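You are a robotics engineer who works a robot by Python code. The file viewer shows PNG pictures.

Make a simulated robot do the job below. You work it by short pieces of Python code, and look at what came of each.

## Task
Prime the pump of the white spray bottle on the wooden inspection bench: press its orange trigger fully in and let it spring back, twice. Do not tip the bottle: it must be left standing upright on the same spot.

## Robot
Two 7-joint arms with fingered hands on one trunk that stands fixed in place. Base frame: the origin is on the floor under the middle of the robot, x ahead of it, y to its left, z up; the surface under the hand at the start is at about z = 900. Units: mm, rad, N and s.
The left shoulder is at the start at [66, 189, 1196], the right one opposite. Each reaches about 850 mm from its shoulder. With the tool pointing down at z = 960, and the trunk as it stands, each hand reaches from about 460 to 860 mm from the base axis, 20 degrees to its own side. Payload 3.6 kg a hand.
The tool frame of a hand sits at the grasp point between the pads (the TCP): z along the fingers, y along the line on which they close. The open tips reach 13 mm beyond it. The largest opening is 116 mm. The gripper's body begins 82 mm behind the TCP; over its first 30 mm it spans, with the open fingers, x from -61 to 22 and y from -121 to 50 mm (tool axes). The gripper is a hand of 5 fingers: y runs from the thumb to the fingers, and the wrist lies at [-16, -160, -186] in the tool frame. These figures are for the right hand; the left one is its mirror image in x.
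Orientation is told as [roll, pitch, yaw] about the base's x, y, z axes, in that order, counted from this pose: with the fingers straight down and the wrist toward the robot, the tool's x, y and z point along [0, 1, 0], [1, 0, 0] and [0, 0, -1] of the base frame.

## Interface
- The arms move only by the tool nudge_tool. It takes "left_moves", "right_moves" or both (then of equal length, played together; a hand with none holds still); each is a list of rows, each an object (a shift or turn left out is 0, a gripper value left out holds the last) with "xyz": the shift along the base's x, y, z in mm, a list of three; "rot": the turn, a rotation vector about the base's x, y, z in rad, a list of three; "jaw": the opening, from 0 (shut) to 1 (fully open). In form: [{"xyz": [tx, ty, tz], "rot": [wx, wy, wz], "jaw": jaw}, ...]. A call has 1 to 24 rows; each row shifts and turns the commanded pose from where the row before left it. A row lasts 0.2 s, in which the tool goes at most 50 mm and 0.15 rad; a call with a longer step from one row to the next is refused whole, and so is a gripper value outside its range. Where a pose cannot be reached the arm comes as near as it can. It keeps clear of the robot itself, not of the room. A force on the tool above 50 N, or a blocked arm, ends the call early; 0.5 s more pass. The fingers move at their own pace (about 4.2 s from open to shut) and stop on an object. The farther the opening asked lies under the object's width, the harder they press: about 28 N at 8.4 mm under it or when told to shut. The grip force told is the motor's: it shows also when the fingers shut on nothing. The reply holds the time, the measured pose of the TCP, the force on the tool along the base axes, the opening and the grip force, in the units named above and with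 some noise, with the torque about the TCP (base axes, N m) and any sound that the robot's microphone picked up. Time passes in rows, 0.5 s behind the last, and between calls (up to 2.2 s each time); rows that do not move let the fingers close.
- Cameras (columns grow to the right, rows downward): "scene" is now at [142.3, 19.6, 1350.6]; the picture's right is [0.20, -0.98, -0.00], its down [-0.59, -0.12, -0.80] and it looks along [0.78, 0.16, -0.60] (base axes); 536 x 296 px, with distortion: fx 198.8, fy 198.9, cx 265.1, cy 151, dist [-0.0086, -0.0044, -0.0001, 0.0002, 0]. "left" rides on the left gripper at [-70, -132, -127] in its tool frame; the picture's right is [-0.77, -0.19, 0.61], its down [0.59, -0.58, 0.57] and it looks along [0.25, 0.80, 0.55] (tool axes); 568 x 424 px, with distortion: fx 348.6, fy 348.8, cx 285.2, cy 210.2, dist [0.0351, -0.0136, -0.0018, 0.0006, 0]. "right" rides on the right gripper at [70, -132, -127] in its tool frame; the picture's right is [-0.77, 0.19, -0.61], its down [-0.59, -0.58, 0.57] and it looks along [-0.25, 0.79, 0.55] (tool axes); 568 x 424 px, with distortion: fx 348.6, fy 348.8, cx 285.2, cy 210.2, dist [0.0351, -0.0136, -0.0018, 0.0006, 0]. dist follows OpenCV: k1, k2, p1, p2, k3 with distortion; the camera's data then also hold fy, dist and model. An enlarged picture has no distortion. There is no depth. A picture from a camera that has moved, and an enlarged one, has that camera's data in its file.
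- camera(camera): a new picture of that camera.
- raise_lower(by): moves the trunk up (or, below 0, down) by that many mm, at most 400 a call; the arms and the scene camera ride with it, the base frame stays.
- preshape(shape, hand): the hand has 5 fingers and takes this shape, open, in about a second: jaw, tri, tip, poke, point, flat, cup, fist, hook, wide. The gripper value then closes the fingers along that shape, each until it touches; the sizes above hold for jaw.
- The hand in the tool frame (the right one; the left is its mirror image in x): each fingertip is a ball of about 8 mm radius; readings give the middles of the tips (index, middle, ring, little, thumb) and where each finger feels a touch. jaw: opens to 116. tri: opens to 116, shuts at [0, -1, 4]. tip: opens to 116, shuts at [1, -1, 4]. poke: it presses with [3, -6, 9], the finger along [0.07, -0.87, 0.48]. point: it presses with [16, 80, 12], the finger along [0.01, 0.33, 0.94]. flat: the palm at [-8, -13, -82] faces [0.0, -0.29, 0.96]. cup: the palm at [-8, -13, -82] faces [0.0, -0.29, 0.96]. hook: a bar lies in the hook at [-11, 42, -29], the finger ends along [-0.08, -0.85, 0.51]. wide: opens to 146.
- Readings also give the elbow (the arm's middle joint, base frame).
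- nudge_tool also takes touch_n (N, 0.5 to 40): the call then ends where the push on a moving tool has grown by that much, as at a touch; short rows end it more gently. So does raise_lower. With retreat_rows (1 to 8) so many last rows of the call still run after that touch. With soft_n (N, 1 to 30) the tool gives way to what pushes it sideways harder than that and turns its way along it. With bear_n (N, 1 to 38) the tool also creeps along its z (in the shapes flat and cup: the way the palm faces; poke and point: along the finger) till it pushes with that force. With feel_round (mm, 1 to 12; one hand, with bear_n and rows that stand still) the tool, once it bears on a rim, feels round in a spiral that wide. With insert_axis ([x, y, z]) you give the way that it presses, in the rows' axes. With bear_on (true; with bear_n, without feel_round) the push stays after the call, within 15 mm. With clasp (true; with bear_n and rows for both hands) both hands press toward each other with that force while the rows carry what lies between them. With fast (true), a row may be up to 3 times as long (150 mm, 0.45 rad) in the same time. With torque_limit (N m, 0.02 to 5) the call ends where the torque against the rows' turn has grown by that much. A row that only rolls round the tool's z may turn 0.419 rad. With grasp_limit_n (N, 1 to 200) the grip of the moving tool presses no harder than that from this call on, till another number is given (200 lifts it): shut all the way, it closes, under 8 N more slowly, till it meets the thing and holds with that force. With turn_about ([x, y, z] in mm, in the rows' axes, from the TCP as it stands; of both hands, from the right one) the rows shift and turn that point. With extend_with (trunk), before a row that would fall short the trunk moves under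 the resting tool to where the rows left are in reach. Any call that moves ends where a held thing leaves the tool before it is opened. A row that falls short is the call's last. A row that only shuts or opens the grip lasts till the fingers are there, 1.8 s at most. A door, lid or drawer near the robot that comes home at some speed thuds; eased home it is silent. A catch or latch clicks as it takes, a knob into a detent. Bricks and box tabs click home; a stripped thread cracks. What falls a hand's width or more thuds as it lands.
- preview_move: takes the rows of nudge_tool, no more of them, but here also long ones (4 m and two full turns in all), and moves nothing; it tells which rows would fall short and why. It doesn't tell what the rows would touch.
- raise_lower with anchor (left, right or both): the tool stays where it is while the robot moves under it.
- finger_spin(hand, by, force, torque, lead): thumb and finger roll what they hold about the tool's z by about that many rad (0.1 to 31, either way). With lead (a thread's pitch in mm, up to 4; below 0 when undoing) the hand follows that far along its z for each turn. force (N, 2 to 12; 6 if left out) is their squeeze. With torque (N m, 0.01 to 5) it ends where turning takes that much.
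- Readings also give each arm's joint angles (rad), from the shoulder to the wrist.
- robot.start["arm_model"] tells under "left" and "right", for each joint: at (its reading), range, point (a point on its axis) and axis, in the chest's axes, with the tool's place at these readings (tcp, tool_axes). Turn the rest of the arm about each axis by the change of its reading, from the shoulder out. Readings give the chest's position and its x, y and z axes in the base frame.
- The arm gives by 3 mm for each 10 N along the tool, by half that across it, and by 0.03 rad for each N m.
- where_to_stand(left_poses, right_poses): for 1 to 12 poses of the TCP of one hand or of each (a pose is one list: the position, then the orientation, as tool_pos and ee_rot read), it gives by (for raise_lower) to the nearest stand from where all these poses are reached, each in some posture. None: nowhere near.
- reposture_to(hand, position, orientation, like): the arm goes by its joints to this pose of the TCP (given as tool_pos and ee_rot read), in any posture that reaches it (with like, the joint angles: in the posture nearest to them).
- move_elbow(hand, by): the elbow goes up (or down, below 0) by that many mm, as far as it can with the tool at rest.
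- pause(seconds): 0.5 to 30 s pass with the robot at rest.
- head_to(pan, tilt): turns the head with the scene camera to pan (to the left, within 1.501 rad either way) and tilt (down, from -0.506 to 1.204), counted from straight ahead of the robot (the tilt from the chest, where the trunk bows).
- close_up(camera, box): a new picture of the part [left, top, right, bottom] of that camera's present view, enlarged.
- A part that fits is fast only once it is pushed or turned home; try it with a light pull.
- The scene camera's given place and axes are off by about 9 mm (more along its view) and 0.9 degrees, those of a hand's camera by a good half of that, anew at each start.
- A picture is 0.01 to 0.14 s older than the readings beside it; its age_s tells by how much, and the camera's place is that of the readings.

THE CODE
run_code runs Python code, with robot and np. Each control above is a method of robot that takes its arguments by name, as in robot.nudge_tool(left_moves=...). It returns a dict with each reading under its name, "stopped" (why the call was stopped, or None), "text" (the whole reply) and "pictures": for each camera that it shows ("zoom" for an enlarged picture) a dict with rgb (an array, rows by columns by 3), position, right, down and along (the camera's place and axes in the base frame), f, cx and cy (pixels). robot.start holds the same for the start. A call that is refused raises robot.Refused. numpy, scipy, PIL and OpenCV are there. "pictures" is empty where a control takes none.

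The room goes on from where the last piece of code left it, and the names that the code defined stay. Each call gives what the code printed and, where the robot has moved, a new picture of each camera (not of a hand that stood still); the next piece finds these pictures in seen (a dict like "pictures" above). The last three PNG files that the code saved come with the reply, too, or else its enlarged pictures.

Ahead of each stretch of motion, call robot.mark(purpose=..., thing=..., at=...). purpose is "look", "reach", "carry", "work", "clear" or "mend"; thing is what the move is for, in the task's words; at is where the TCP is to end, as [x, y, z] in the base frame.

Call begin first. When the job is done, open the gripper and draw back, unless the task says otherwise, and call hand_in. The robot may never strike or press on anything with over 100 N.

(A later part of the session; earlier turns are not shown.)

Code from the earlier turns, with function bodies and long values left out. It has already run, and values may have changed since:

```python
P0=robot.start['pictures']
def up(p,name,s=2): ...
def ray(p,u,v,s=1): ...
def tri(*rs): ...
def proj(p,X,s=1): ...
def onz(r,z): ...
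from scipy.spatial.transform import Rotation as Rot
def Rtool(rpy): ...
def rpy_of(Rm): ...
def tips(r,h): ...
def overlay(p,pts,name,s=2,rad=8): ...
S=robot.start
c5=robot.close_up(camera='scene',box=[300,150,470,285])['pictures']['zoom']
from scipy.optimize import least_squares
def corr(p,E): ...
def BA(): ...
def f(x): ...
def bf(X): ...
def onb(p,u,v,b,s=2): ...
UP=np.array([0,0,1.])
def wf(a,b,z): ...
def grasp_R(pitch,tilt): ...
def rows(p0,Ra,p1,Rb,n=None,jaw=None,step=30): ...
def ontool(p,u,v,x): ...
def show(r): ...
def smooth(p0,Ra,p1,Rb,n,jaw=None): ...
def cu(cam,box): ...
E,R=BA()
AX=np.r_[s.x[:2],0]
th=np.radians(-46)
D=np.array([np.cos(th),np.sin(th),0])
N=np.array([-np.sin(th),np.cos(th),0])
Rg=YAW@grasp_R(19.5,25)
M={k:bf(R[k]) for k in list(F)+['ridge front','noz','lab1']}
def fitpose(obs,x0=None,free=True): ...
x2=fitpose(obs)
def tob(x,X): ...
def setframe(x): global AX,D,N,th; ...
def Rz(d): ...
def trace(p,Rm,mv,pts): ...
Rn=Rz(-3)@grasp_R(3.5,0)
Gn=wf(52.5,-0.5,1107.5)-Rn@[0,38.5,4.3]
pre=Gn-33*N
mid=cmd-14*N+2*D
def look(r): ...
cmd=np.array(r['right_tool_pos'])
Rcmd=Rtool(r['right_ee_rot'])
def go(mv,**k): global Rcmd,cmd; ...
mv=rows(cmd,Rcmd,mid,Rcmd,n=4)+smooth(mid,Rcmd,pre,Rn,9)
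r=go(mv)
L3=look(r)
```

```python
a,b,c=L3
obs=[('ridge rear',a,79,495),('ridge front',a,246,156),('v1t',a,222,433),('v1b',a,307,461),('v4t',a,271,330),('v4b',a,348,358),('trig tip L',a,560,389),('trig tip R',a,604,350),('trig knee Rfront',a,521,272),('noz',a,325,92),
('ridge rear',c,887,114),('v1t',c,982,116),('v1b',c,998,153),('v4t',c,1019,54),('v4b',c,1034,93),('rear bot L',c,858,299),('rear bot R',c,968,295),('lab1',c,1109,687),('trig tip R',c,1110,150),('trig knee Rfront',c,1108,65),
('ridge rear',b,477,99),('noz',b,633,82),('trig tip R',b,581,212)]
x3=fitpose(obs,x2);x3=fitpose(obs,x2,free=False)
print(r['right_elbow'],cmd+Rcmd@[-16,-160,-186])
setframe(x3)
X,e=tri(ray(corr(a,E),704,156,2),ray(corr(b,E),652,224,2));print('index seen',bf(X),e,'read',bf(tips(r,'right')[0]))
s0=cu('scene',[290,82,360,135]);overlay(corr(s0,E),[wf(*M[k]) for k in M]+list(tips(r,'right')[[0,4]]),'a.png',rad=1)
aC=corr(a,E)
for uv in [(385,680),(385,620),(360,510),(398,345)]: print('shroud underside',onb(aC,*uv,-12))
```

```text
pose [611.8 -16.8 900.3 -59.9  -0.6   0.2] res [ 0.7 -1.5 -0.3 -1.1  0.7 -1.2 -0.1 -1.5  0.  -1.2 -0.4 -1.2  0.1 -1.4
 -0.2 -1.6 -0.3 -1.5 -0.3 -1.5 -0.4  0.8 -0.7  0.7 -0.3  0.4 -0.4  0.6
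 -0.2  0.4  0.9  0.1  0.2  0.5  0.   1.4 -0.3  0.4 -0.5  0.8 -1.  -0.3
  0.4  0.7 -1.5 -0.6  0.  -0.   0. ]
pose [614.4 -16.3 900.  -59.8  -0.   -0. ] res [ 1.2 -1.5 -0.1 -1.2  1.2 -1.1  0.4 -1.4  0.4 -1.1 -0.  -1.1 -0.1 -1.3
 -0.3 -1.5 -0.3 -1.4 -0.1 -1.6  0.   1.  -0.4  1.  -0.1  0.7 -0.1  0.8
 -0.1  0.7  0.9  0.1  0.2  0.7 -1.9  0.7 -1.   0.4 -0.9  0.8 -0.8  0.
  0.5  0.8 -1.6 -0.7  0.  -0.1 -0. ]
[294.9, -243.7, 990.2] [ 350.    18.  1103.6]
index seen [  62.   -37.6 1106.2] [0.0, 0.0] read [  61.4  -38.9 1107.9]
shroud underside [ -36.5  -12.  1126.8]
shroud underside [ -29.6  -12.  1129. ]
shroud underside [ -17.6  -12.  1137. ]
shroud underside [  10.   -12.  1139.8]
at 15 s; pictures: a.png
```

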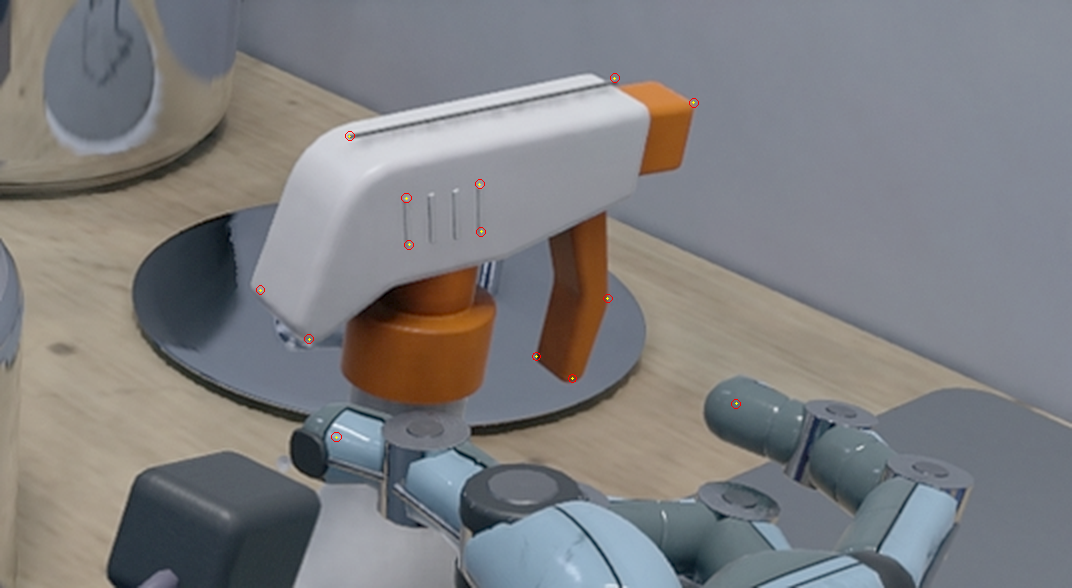

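```python
Rn=Rz(-3)@grasp_R(3.5,0);Gn=wf(52.0,-1.3,1107.7)-Rn@[0,39,4.3]
robot.mark(purpose='reach',thing='orange trigger of the white spray bottle',at=Gn.tolist())
mv=smooth(cmd,Rcmd,Gn,Rn,8)
for m,w in zip(mv[4:],[78,74,70,70]): m['jaw']=w/116
r=go(mv,touch_n=3,grasp_limit_n=4);print(r['right_elbow'])
def look(r):
    a=cu('right',[170,190,370,410]);b=cu('scene',[290,82,360,135]);c=cu('left',[440,0,568,140])
    pts=[wf(*M[k]) for k in M]+list(tips(r,'right')[[0,4]])
    for p,n in((a,'a'),(b,'b'),(c,'c')): overlay(corr(p,E),pts,n+'.png',rad=1)
    for i,t in enumerate(r.get('right_touch') or []):
        if t: print(' touch',i,bf(np.array(r['right_tool_pos'])+Rtool(r['right_ee_rot'])@t))
    return a,b,c
L4=look(r)
```

```text
t 16.9 stop None pos [618.7, -30.9, 1109.4] [1.567, 0.057, -1.093] F [-0.2, -0.2, -0.2] T [0.0, 0.03, -0.02] w 68.7 gf 0.0
 tips [-0.2, 40.7, 5.0] [0.9, -44.1, 5.2] bottle frame idx [  55.6   -0.5 1106.9] thumb [ -28.9    3.8 1112.8]
  right_touch [None, None, None, None, [3.5, -27.4, -7.4]]
  right joints allow a turn about the tool's z of [1.396, -4.363]
 cmd [ 617.8  -29.3 1110.1] [1.571, 0.061, -1.097]
[278.5, -208.3, 968.7]
 touch 4 [ -12.7   -9.6 1114.5]
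at 17 s; pictures: scene, right, a.png, b.png, c.png
```

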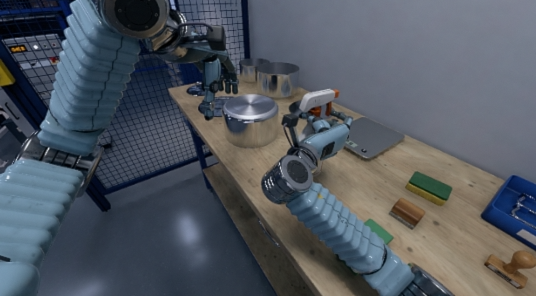

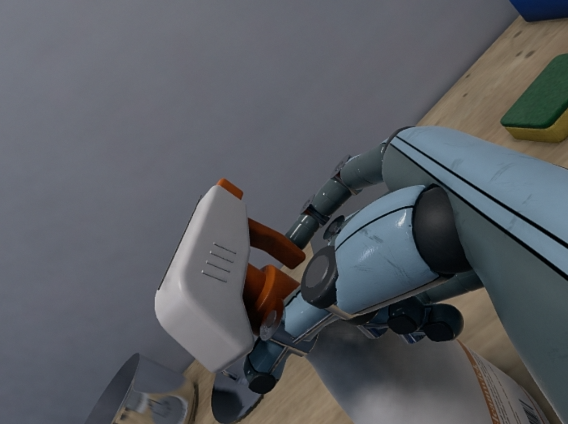

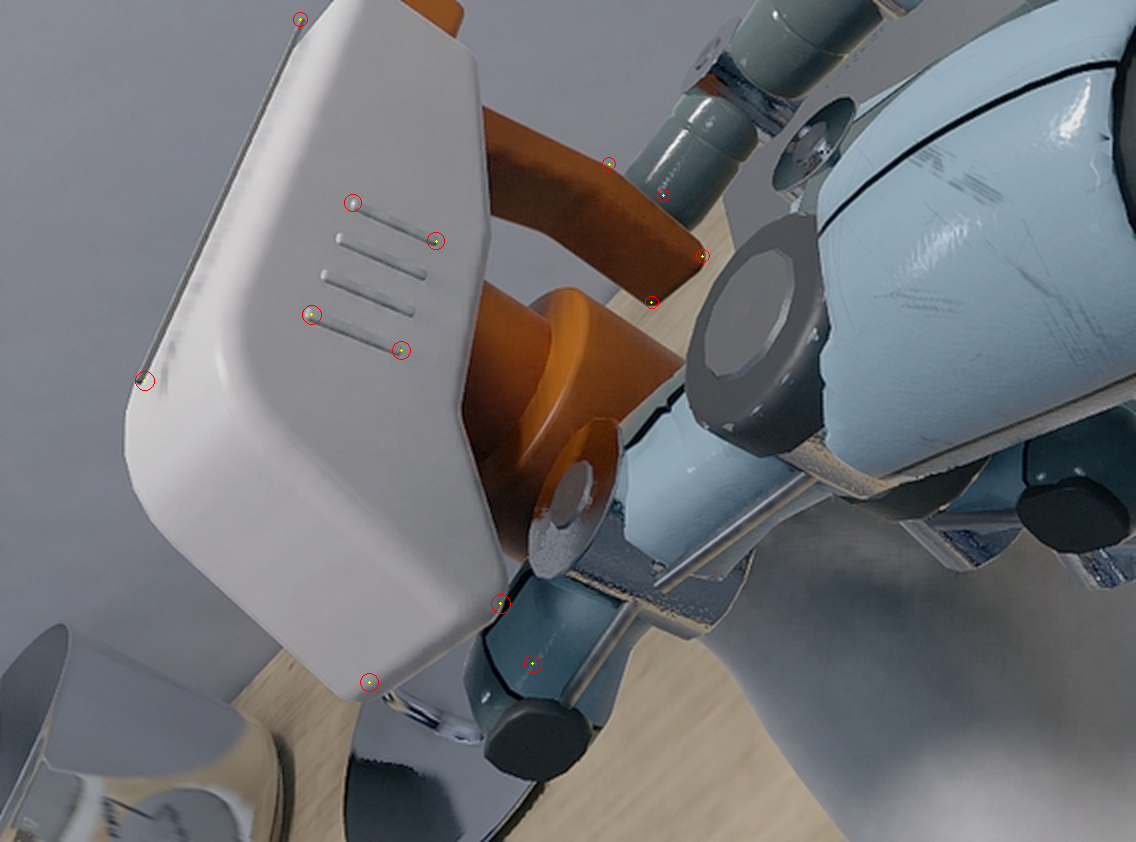

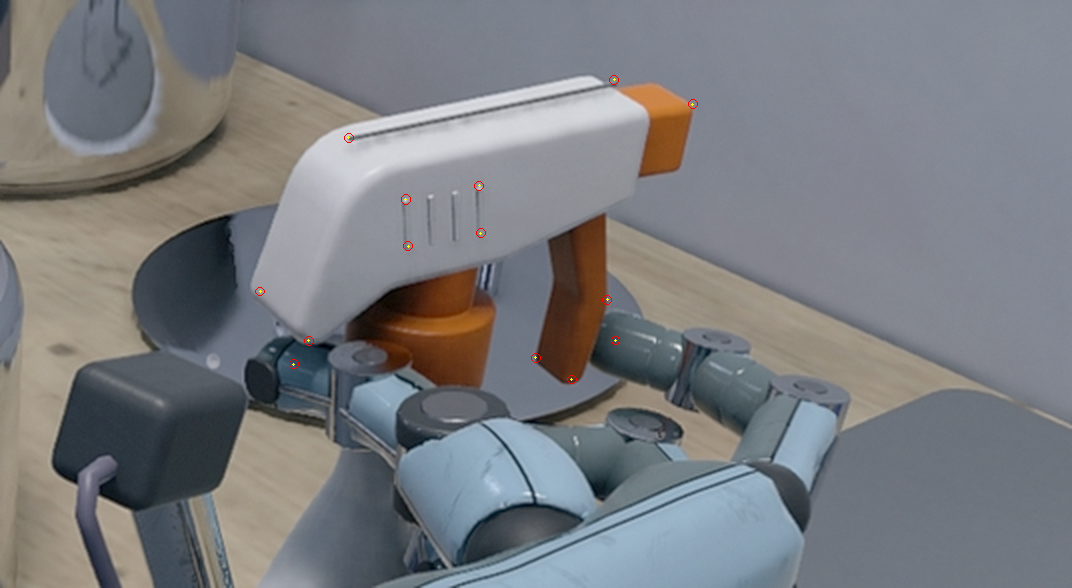

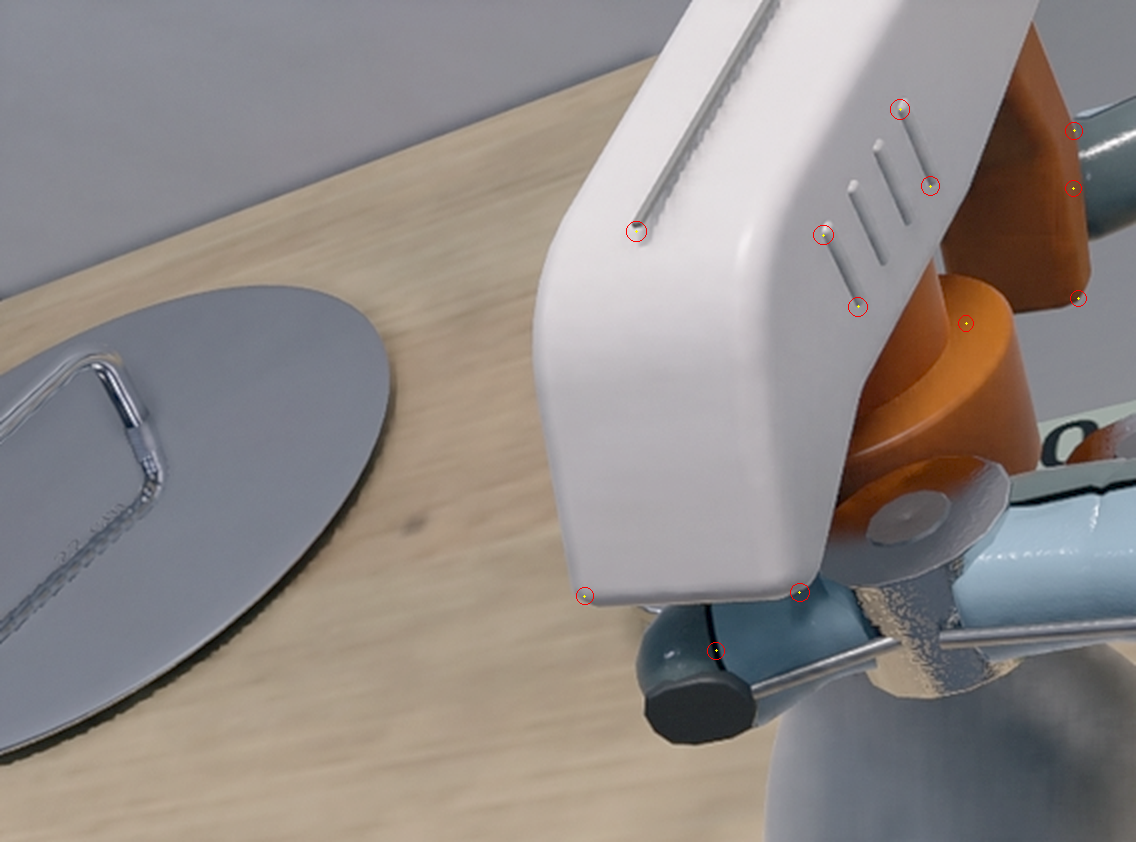

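```python
a,b,c=[corr(p,E) for p in L4]
p0=np.array(r['right_tool_pos']);Ra=Rtool(r['right_ee_rot'])
for n,l in {'IP top':[(a,570,494),(c,908,517),(b,367,356)],'mid PIP':[(a,810,148),(b,647,424)],'MP':[(a,748,312),(b,456,404)],'idx DIP':[(a,708,55),(b,715,338)]}.items():
    X,e=tri(*[ray(*o,2) for o in l]);print(n,'tool',Ra.T@(X-p0),'bottle',bf(X),e)
print(r['right_fingertips'])
Sc=corr(P0['scene'],E)
e_a,e_b=onz(ray(Sc,318,293),900),onz(ray(Sc,170,93),900);print('edge',e_a,e_b,onz(ray(corr(c5,E),347,880,3),900),onz(ray(corr(c5,E),0,415,3),900))
for uv in [(696,437),(847,562),(634,768),(483,607)]: print('block',onz(ray(corr(c5,E),*uv,3),932))
s1=cu('scene',[300,180,536,296]);overlay(corr(s1,E),[np.array(r['right_elbow'])],'a.png',rad=55)
```

```text
IP top tool [ 12.2 -36.5 -13.8] bottle [ -21.6  -15.5 1123.7] [0.0, 0.7, 0.8]
mid PIP tool [ -5.7  32.2 -25.3] bottle [  45.3  -30.4 1101.9] [0.3, 0.3]
MP tool [ 16.6 -33.9 -47.4] bottle [ -20.4  -49.3 1128.1] [0.0, 0.0]
idx DIP tool [  8.8  52.9 -14.2] bottle [  67.3  -20.3 1115.2] [0.2, 0.2]
[[-0.2, 40.7, 5.0], [-10.5, -19.7, -41.9], [-25.3, -27.4, -51.8], [-37.6, -28.9, -60.7], [0.9, -44.1, 5.2]]
edge [287.5 -58.3 900. ] [1154.7  808.8  900. ] [296.2 -53.2 900. ] [436.2  87.1 900. ]
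block [ 457.  -175.8  932. ]
block [ 415.4 -216.3  932. ]
block [ 332.1 -133.6  932. ]
block [374.4 -92.7 932. ]
at 17 s; pictures: a.png
```

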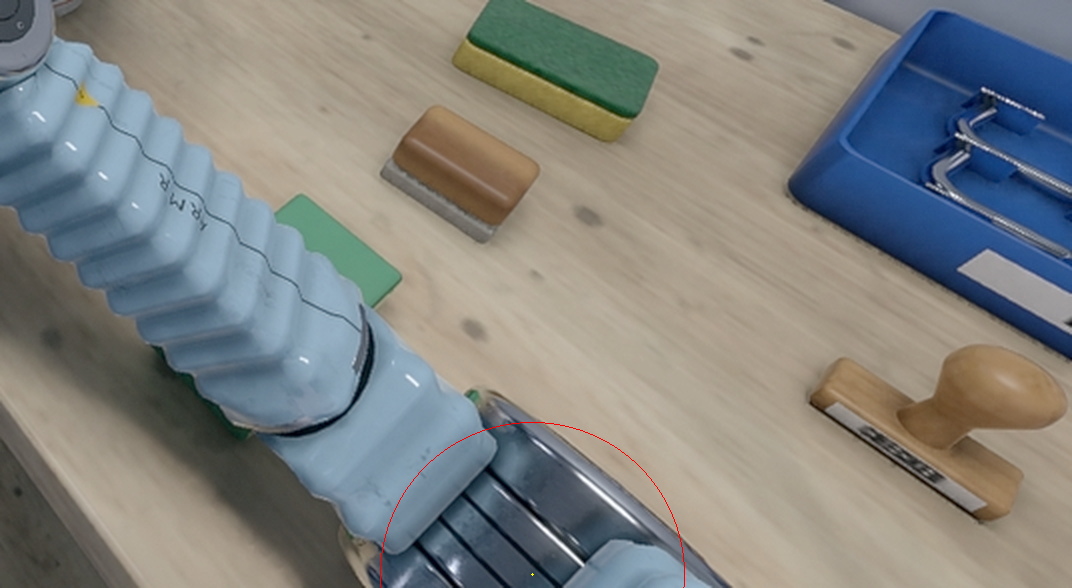

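```python
AM=S['arm_model']['right']
def fk(q,r,dz=0):
    Rm=np.eye(3);t=np.zeros(3);pts=[]
    for i in range(7):
        p=np.array(AM['point'][i]);ax=np.array(AM['axis'][i]);pts.append(Rm@p+t)
        Ri=Rot.from_rotvec(ax*(q[i]-AM['at'][i])).as_matrix();t=t+Rm@(p-Ri@p);Rm=Rm@Ri
    C=np.array(r['chest axes']).T;c0=np.array(r['chest position'])+[0,0,dz]
    return c0+C@(Rm@AM['tcp']+t),C@Rm@np.array(AM['tool_axes']).T,[c0+C@p for p in pts]
q0=np.array(r['right_joint angles']);print(q0.tolist(),fk(q0,r)[0],fk(q0,r)[2][3])
def ik(p,Rm,ez,q0,dz=0):
    def f(q):
        a,b,c=fk(q,r,dz);return np.r_[a-p,300*Rot.from_matrix(b@Rm.T).as_rotvec(),c[3][2]-ez]
    s=least_squares(f,q0);return np.round(s.x,2).tolist(),round(s.cost,2),fk(s.x,r,dz)[2][3]
for ez in (970,1000,1030,1060):
    print(ez,ik(cmd,Rcmd,ez,q0),ik(cmd-18*D,Rz(-4)@Rcmd,ez,q0))
```

```text
[0.798, 0.223, -0.735, 1.915, -0.784, -1.63, 2.616] [ 615.6  -29.8 1108.6] [ 277.9 -209.   965.9]
970 ([0.82, 0.23, -0.74, 1.9, -0.77, -1.64, 2.63], np.float64(0.0), array([ 282.1, -209.1,  970. ])) ([0.84, 0.14, -0.76, 1.84, -0.87, -1.72, 2.63], np.float64(0.0), array([ 282.6, -178.9,  970. ]))
1000 ([0.92, 0.34, -0.86, 1.91, -0.66, -1.75, 2.76], np.float64(0.0), array([ 306.2, -231.6, 1000. ])) ([0.95, 0.24, -0.89, 1.84, -0.73, -1.84, 2.75], np.float64(0.0), array([ 309.5, -201.5, 1000. ]))
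1030 ([1.02, 0.42, -0.98, 1.91, -0.54, -1.83, 2.88], np.float64(0.0), array([ 324.9, -245.9, 1030. ])) ([1.05, 0.32, -1.0, 1.85, -0.6, -1.93, 2.87], np.float64(0.0), array([ 329.6, -215.4, 1030. ]))
1060 ([1.12, 0.48, -1.09, 1.92, -0.43, -1.89, 2.99], np.float64(0.0), array([ 339.8, -254.7, 1060. ])) ([1.15, 0.38, -1.11, 1.85, -0.47, -2.0, 2.99], np.float64(0.0), array([ 345.4, -223.8, 1060. ]))
at 17 s; pictures: none, as the robot has not moved
```

```python
robot.mark(purpose='mend',thing='elbow clear of the wooden inspection bench',at=cmd.tolist())
r=robot.move_elbow(hand='right',by=50);show(r);print(r['right_elbow'],r['right_joint angles'],r['right_fingertips'])
L5=look(r)
```

```text
t 17.7 stop None pos [618.6, -31.2, 1109.1] [1.571, 0.057, -1.095] F [0.4, 0.1, 0.3] T [-0.01, 0.05, -0.01] w 70.0 gf 0.1
 tips [-0.7, 41.2, 4.5] [0.4, -44.1, 5.0] bottle frame idx [  56.2   -1.4 1106.1] thumb [ -28.7    3.4 1112. ]
[312.9, -240.0, 1015.8] [0.965, 0.387, -0.93, 1.92, -0.604, -1.796, 2.82] [[-0.7, 41.2, 4.5], [-10.5, -19.7, -41.9], [-25.7, -27.7, -50.7], [-37.6, -28.9, -60.7], [0.4, -44.1, 5.0]]
at 18 s; pictures: scene, a.png, b.png, c.png
```

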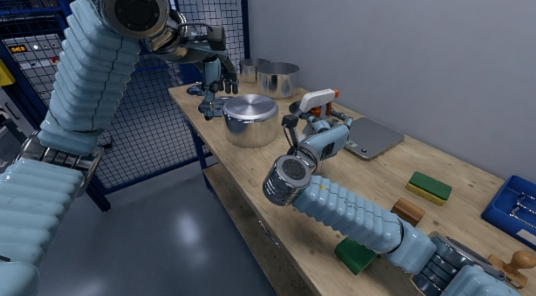

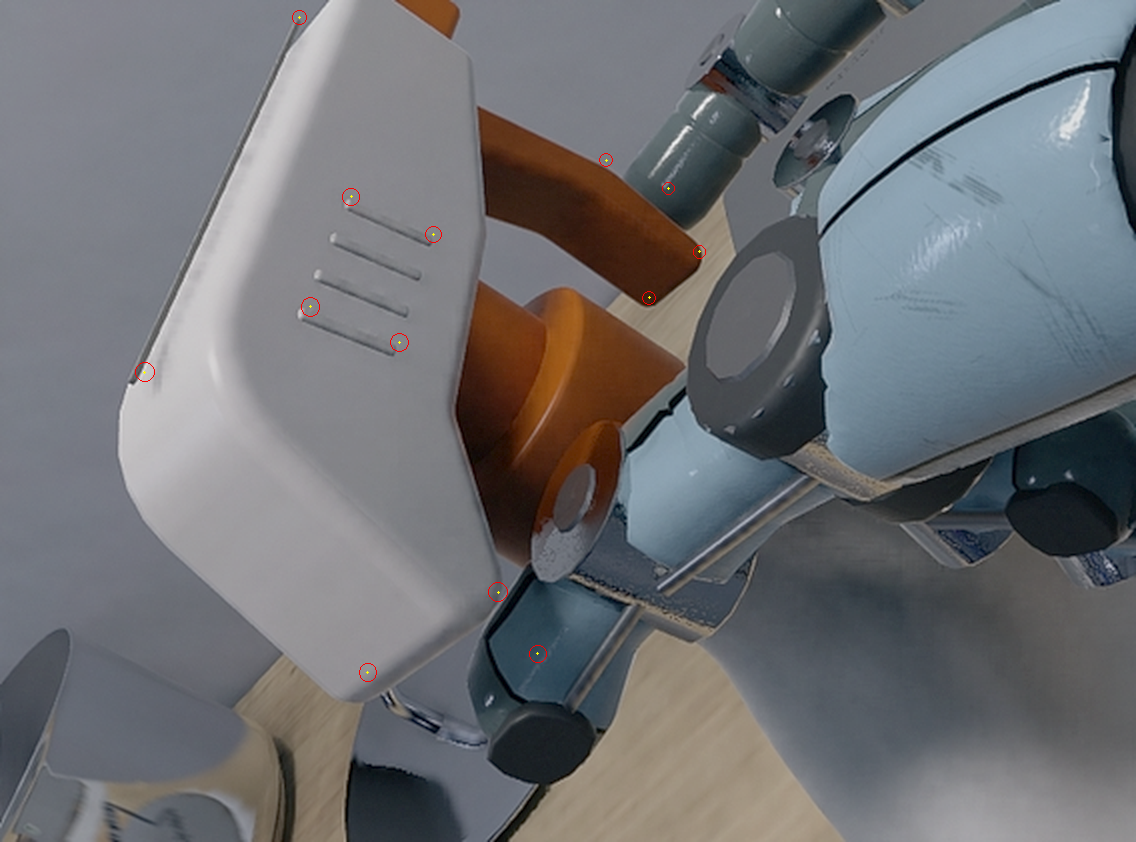

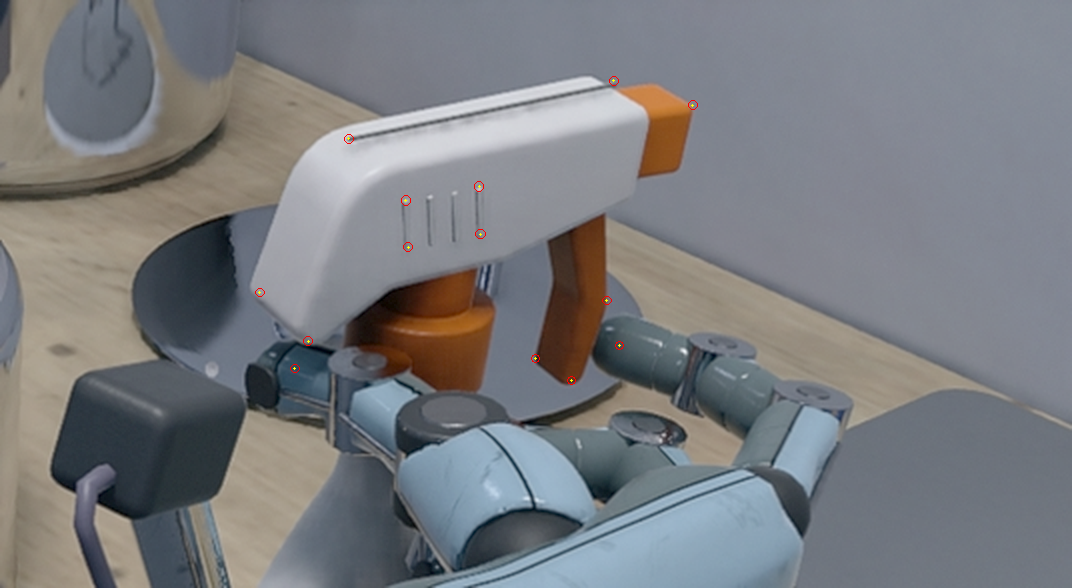

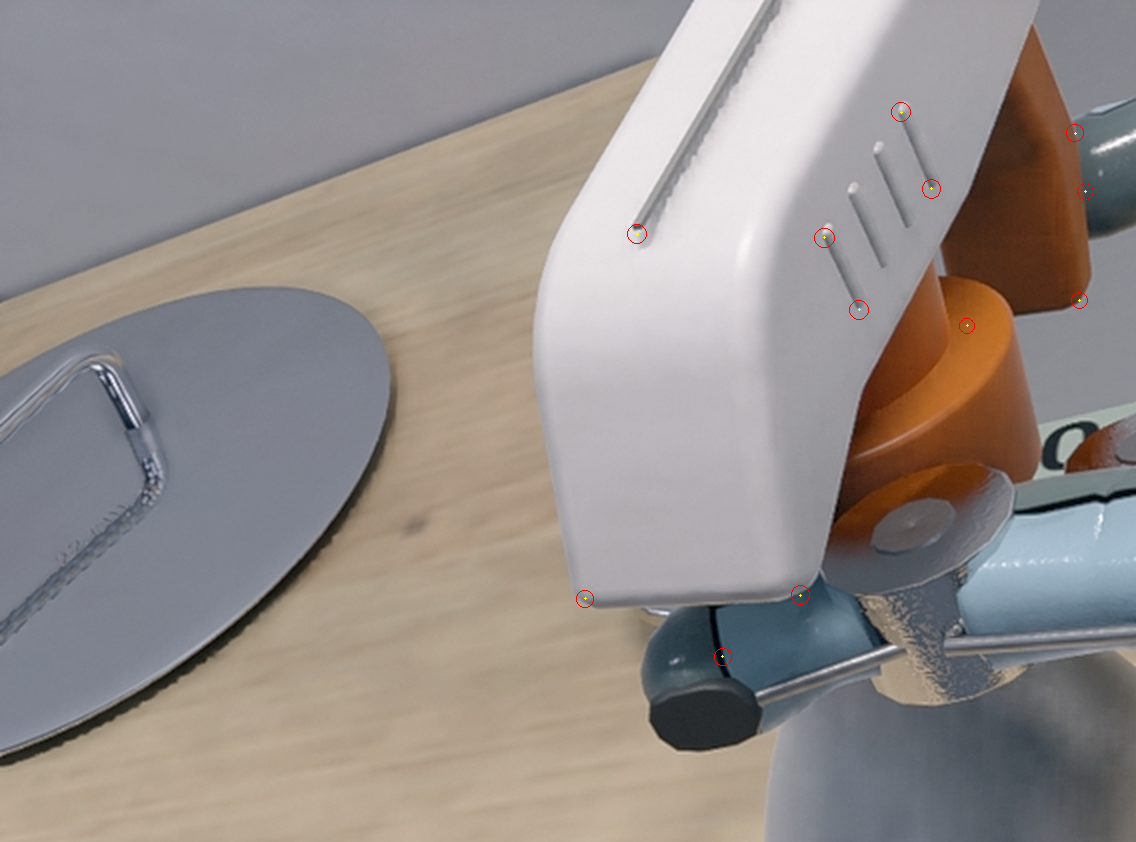

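```python
piv=cmd+Rcmd@[0,41,4.5]
Rn=Rz(-3.5)@Rcmd;Gn=piv+2*N-3*D+1*UP-Rn@[0,41,4.5]
robot.mark(purpose='work',thing='orange trigger of the white spray bottle',at=(Gn-9*D).tolist())
mv=rows(cmd,Rcmd,Gn,Rn,n=4)+[{'jaw':65/116},{},{}]
r=go(mv,grasp_limit_n=4);print(r['right_elbow'])
L6=look(r)
```

```text
t 20.1 stop None pos [619.0, -26.2, 1110.1] [1.568, 0.059, -1.156] F [-0.9, 0.5, 0.4] T [-0.01, -0.05, 0.01] w 64.3 gf 1.3
 tips [0.3, 40.5, 4.4] [-0.1, -41.0, 4.9] bottle frame idx [  51.5   -1.1 1108. ] thumb [ -29.3    8.5 1112.4]
  left_mean force [-0.18, -0.12, 0.07]
  right_mean force [-0.96, -0.09, 0.04]
  right_touch [[-0.2, 33.8, 4.2], None, None, None, [2.7, -25.2, -8.8]]
  right joints allow a turn about the tool's z of [1.396, -4.363]
 cmd [ 620.1  -24.4 1111.1] [1.571, 0.061, -1.158]
[309.4, -213.8, 994.0]
 touch 0 [  44.8   -0.5 1107.9]
 touch 4 [ -15.    -6.9 1114.3]
at 20 s; pictures: scene, right, a.png, b.png, c.png
```

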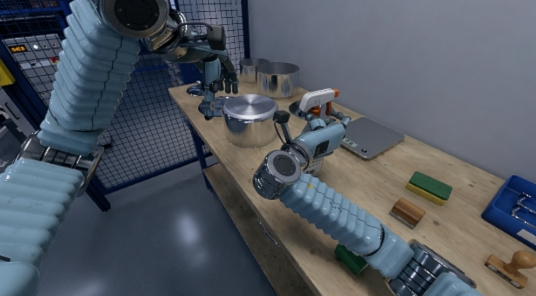

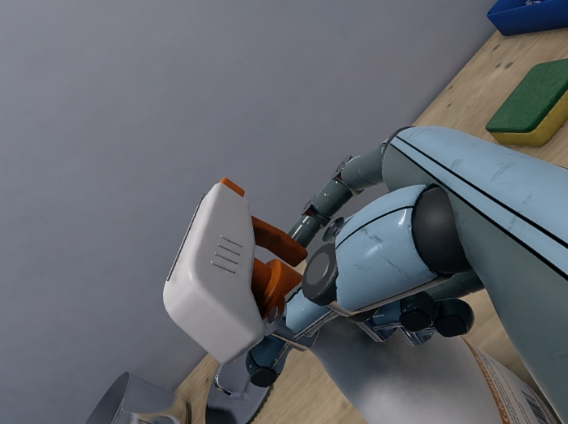

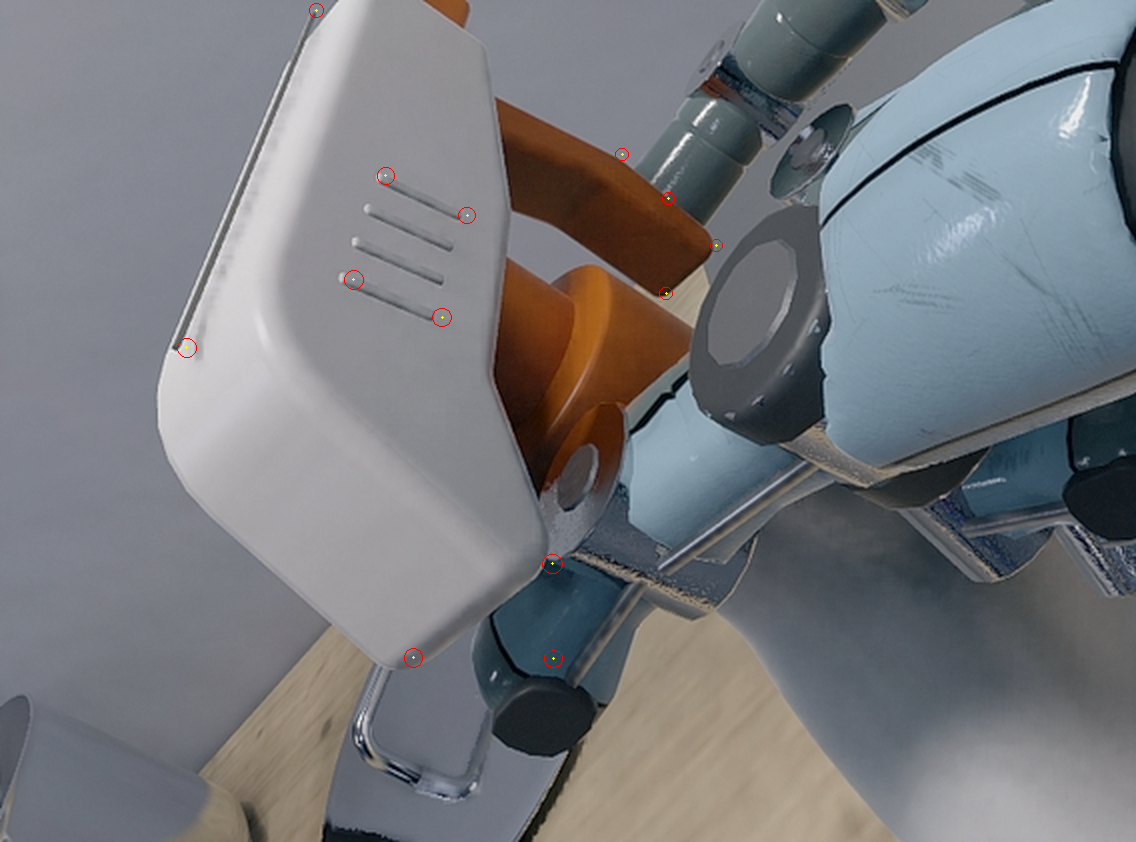

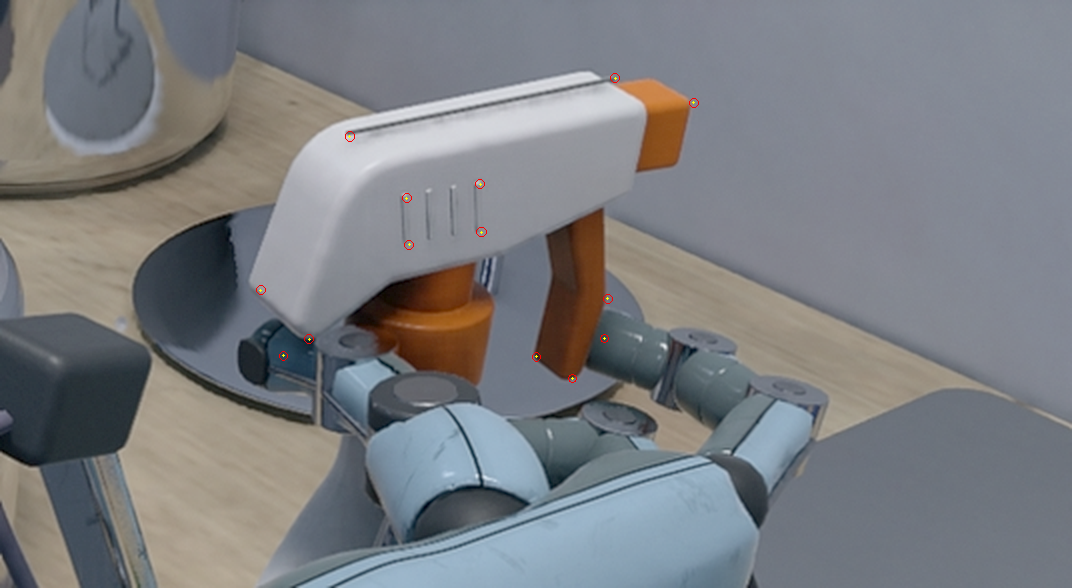

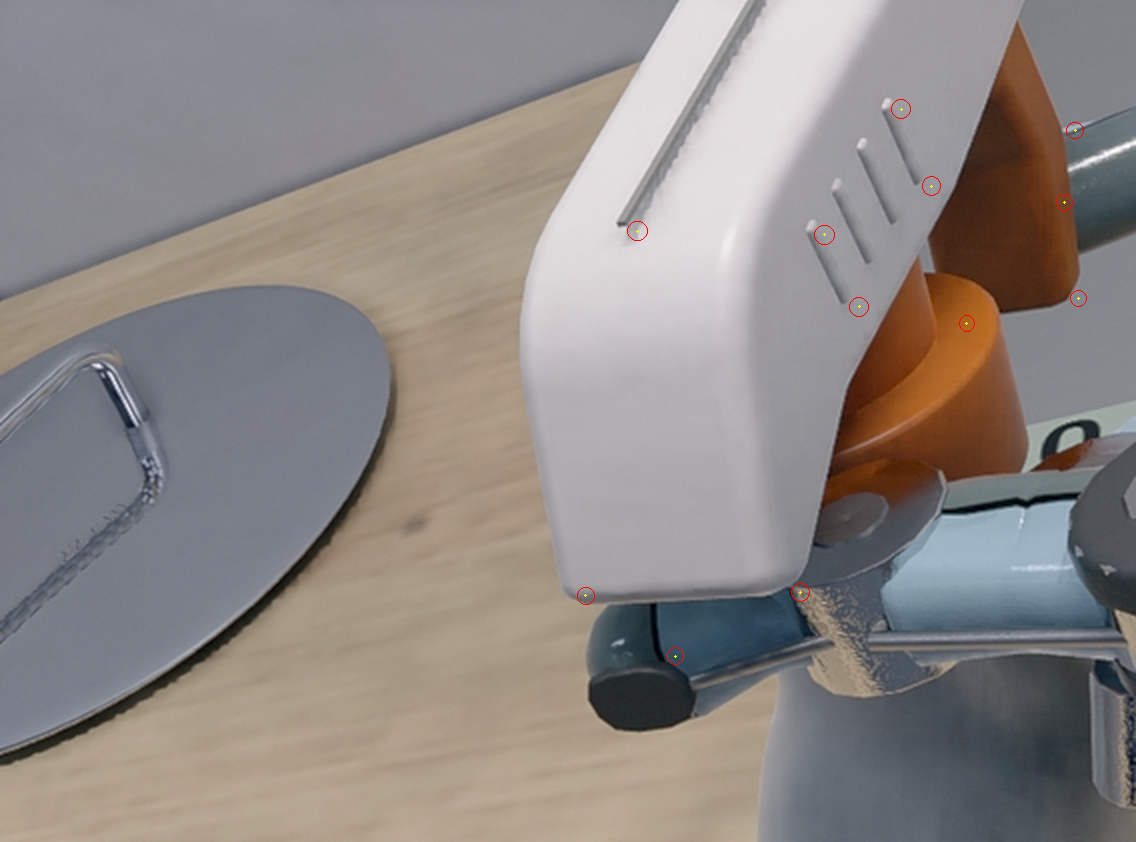

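```python
a,b,c=[corr(p,E) for p in L6]
p0=np.array(r['right_tool_pos']);Ra=Rtool(r['right_ee_rot'])
print(r['right_fingertips'])
print('mid DIP rim',ontool(c,1092,672,0),ontool(c,1095,790,-20),'end from right cam',ontool(a,1005,545,-20),'PIP',ontool(b,617,415,0))
print('collar centre in tool',Ra.T@(wf(0,0,1112)-p0))
q0=np.array(r['right_joint angles']);print(q0.tolist())
for dz in (0,60,100):
    for ez in (900,1000,1030,1060): print(dz,ez,ik(cmd-10*D,Rcmd,ez,q0,dz))
```

```text
[[0.3, 40.5, 4.4], [-9.2, -20.5, -45.0], [-25.5, -26.5, -57.1], [-36.8, -28.2, -66.4], [-0.1, -41.0, 4.9]]
mid DIP rim [  0.  -39.9 -38.6] [-20.  -36.9 -35.1] end from right cam [-20.  -35.3 -44.7] PIP [  0.   24.9 -32.1]
collar centre in tool [  1.3 -11.   -0.3]
[0.922, 0.269, -0.845, 1.854, -0.721, -1.784, 2.73]
0 900 ([0.53, -0.23, -0.44, 1.86, -1.18, -1.22, 2.37], np.float64(307.62), array([187.2, -93.5, 920.9]))
0 1000 ([0.95, 0.25, -0.87, 1.83, -0.72, -1.81, 2.75], np.float64(0.0), array([ 309.7, -203.7, 1000. ]))
0 1030 ([1.05, 0.33, -0.99, 1.84, -0.59, -1.9, 2.87], np.float64(0.0), array([ 329.6, -218.2, 1030. ]))
0 1060 ([1.15, 0.39, -1.09, 1.84, -0.46, -1.97, 2.99], np.float64(0.0), array([ 345.1, -227. , 1060. ]))
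60 900 ([0.38, -0.16, -0.5, 1.83, -1.23, -1.12, 2.54], np.float64(2105.77), array([ 152.8, -120. ,  958.8]))
60 1000 ([0.7, 0.1, -0.76, 1.75, -0.96, -1.56, 2.72], np.float64(0.0), array([ 248.2, -178.7, 1000. ]))
60 1030 ([0.83, 0.23, -0.91, 1.75, -0.81, -1.72, 2.85], np.float64(0.0), array([ 282.8, -205.4, 1030. ]))
60 1060 ([0.95, 0.31, -1.04, 1.76, -0.67, -1.83, 2.97], np.float64(0.0), array([ 308.2, -220. , 1060. ]))
100 900 ([0.31, -0.12, -0.53, 1.78, -1.27, -1.07, 2.65], np.float64(4667.21), array([ 134.7, -133.4,  990.3]))
100 1000 ([0.42, -0.19, -0.5, 1.67, -1.29, -1.15, 2.66], np.float64(13.7), array([ 162.2, -110.8, 1004.6]))
100 1030 ([0.65, 0.1, -0.79, 1.67, -1.0, -1.52, 2.83], np.float64(0.0), array([ 234.4, -181.9, 1030. ]))
100 1060 ([0.79, 0.23, -0.96, 1.68, -0.83, -1.68, 2.95], np.float64(0.0), array([ 272.1, -208. , 1060. ]))
at 20 s; pictures: none, as the robot has not moved
```

```python
robot.mark(purpose='mend',thing='elbow clear of the wooden inspection bench',at=cmd.tolist())
r=go([{'jaw':70/116}])
r=robot.raise_lower(by=70,anchor='right');show(r);print(r['right_elbow'],r['right_joint angles'],r['left_tool_pos'])
def look(r):
    a=cu('right',[170,190,370,410])
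    sc=robot.camera(camera='scene')['pictures']['scene'];sc['cam']='scene';u,v=proj(corr(sc,E),wf(8,0,1130))[0]
    b=cu('scene',[int(u-33),int(v-23),int(u+33),int(v+23)]);c=cu('left',[400,0,568,280])
    pts=[wf(*M[k]) for k in M]+list(tips(r,'right')[[0,4]])
    for p,n in((a,'a'),(b,'b'),(c,'c')): overlay(corr(p,E),pts,n+'.png',rad=1)
    for i,t in enumerate(r.get('right_touch') or []):
        if t: print(' touch',i,bf(np.array(r['right_tool_pos'])+Rtool(r['right_ee_rot'])@t))
    return a,b,c
L7=look(r)
```

```text
t 20.8 stop None pos [619.1, -26.1, 1109.8] [1.568, 0.059, -1.156] F [-1.8, -0.1, -0.4] T [0.01, 0.03, 0.01] w 69.6 gf 0.0
 tips [0.2, 43.2, 4.3] [1.2, -44.2, 4.7] bottle frame idx [  54.2   -1.3 1107.4] thumb [ -32.4    8.8 1113.6]
  left_mean force [0.08, 0.27, -0.06]
  right_mean force [-0.5, -0.03, 0.54]
  right_touch [None, None, None, None, [2.5, -25.9, -8.1]]
  right joints allow a turn about the tool's z of [1.396, -4.363]
 cmd [ 620.1  -24.4 1111.1] [1.571, 0.061, -1.158]
t 22.5 stop None pos [620.4, -26.2, 1108.2] [1.568, 0.059, -1.156] F [-0.5, 0.5, -0.5] T [0.0, 0.01, 0.07] w 70.6 gf 0.0
 tips [0.2, 43.2, 4.3] [1.2, -44.2, 4.7] bottle frame idx [  54.9   -0.3 1105.8] thumb [ -31.7    9.9 1112. ]
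  right_touch [None, [-11.1, -9.4, -14.3], None, None, [4.7, -26.2, -7.7]]
[274.6, -218.2, 1046.7] [0.803, 0.257, -0.93, 1.702, -0.768, -1.677, 2.911] [520.1, 189.6, 1242.8]
 touch 1 [  -0.   -12.9 1097.7]
 touch 4 [ -15.    -4.5 1114.5]
at 23 s; pictures: scene, right, left, a.png, b.png, c.png
```

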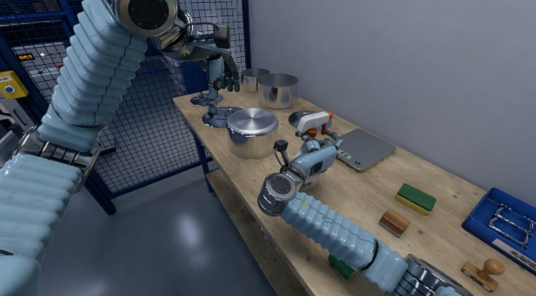

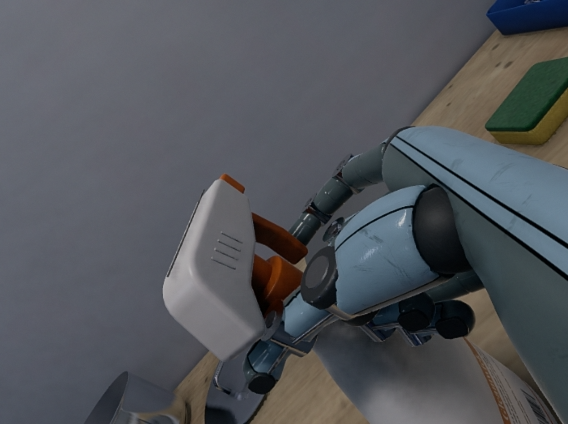

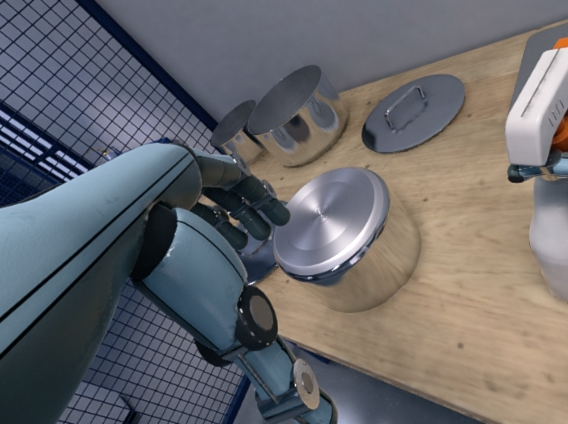

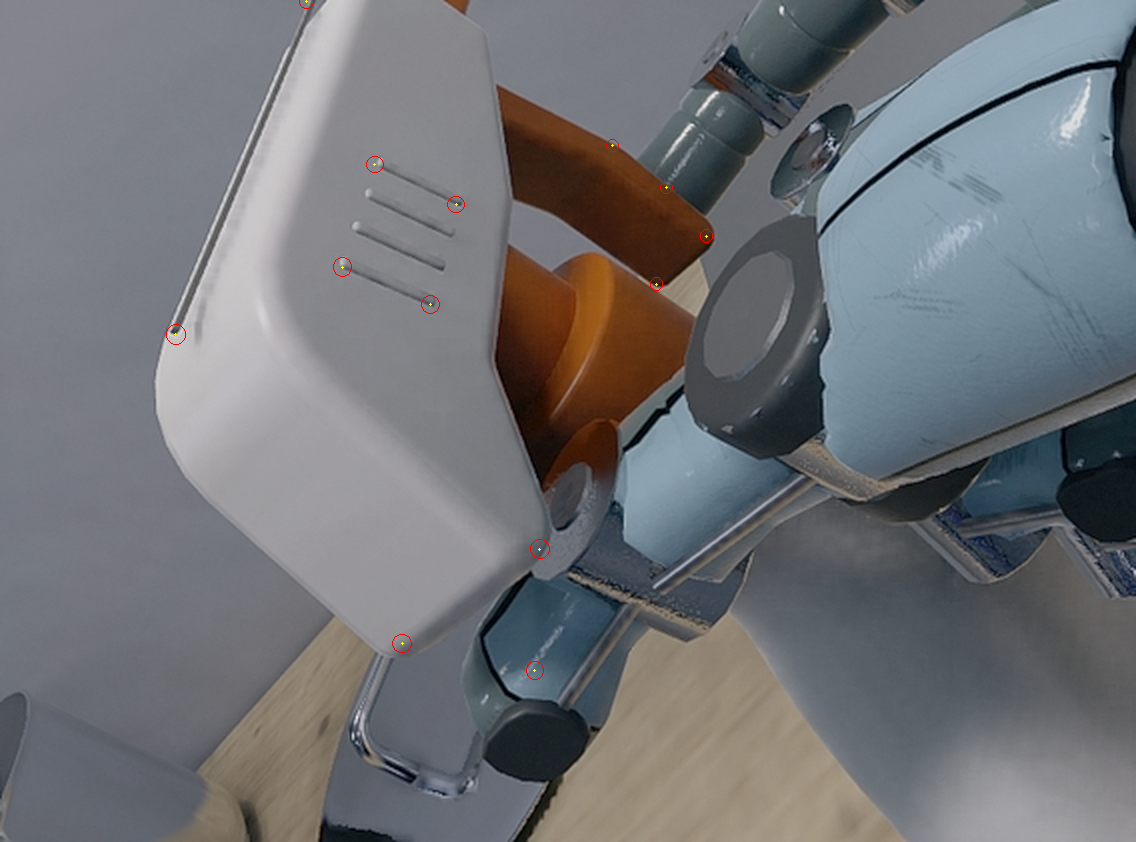

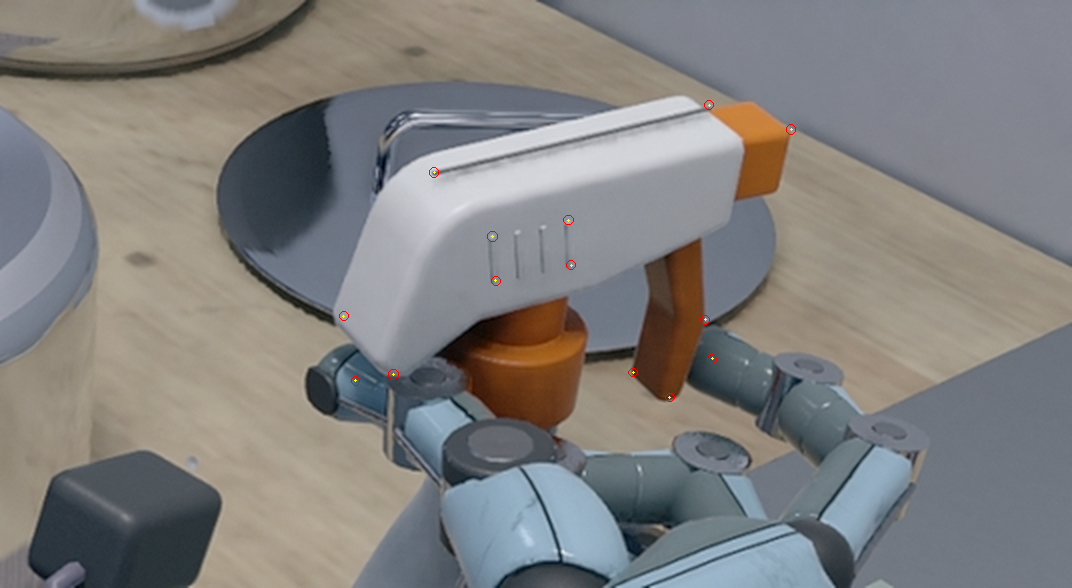

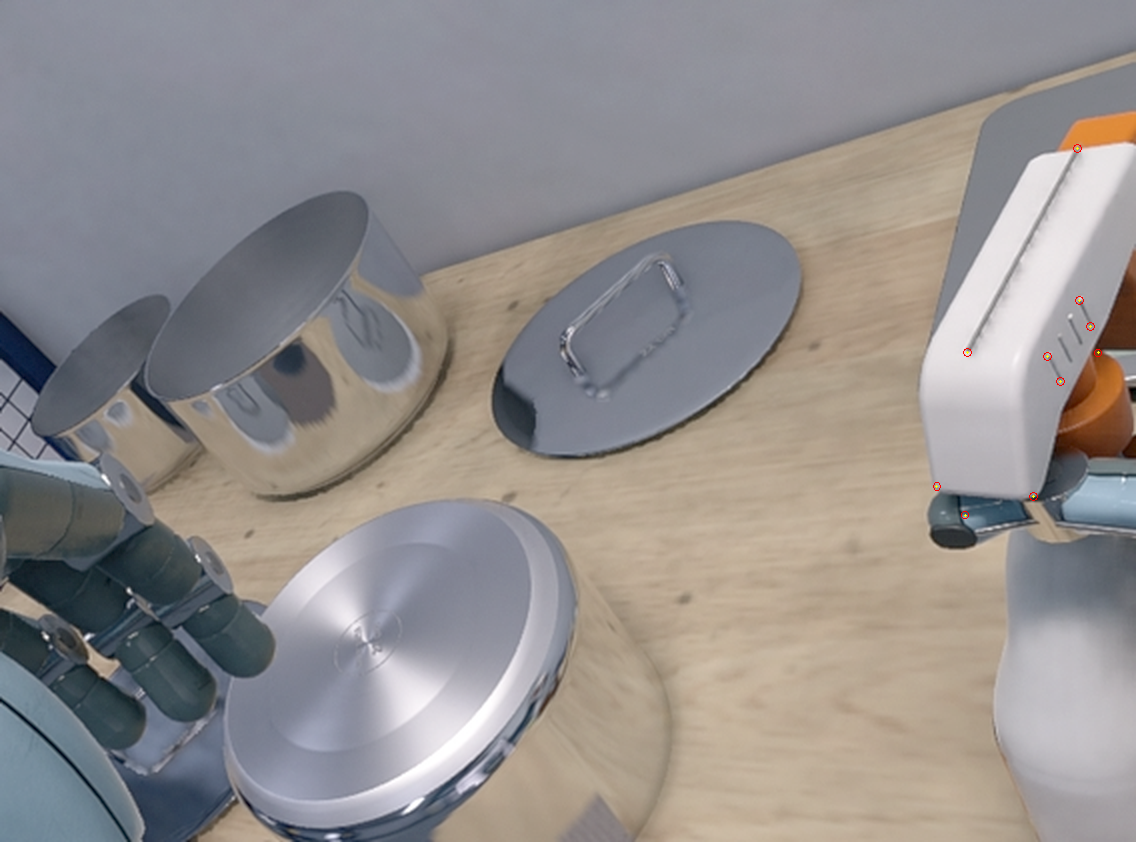

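```python
robot.mark(purpose='work',thing='orange trigger of the white spray bottle',at=(cmd-9*D).tolist())
def row(da=0,w=None,db=0,dz=0):
    m={'xyz':(da*D+db*N+dz*UP).tolist()}
    if w is not None:m['jaw']=w/116
    return m
mv=[row(-2,None,0,1.5),row(-0.3,65),row(-0.7,60.5),row(-1,56),{},{}]
r=go(mv,grasp_limit_n=12);print(r['right_elbow'])
L8=look(r)
```

```text
t 25.4 stop None pos [617.8, -21.8, 1109.7] [1.564, 0.064, -1.158] F [0.7, -0.5, -0.1] T [0.08, 0.04, -0.02] w 54.6 gf 4.4
 tips [-0.7, 33.8, 4.7] [1.0, -36.4, 4.8] bottle frame idx [  40.4    1.1 1106.8] thumb [ -29.     9.1 1113. ]
  left_mean force [0.07, -0.14, 0.07]
  right_mean force [0.25, -0.04, 0.0]
  right_touch [[1.1, 29.1, 3.7], None, None, None, [3.7, -22.1, -10.5]]
  right joints allow a turn about the tool's z of [1.92, -5.411]
  heard click
 cmd [ 618.1  -20.9 1112.6] [1.571, 0.061, -1.158]
[263.4, -204.3, 1035.8]
 touch 0 [  35.8    0.6 1108.9]
 touch 4 [ -16.4   -7.7 1114.9]
at 25 s; pictures: scene, right, a.png, b.png, c.png
```

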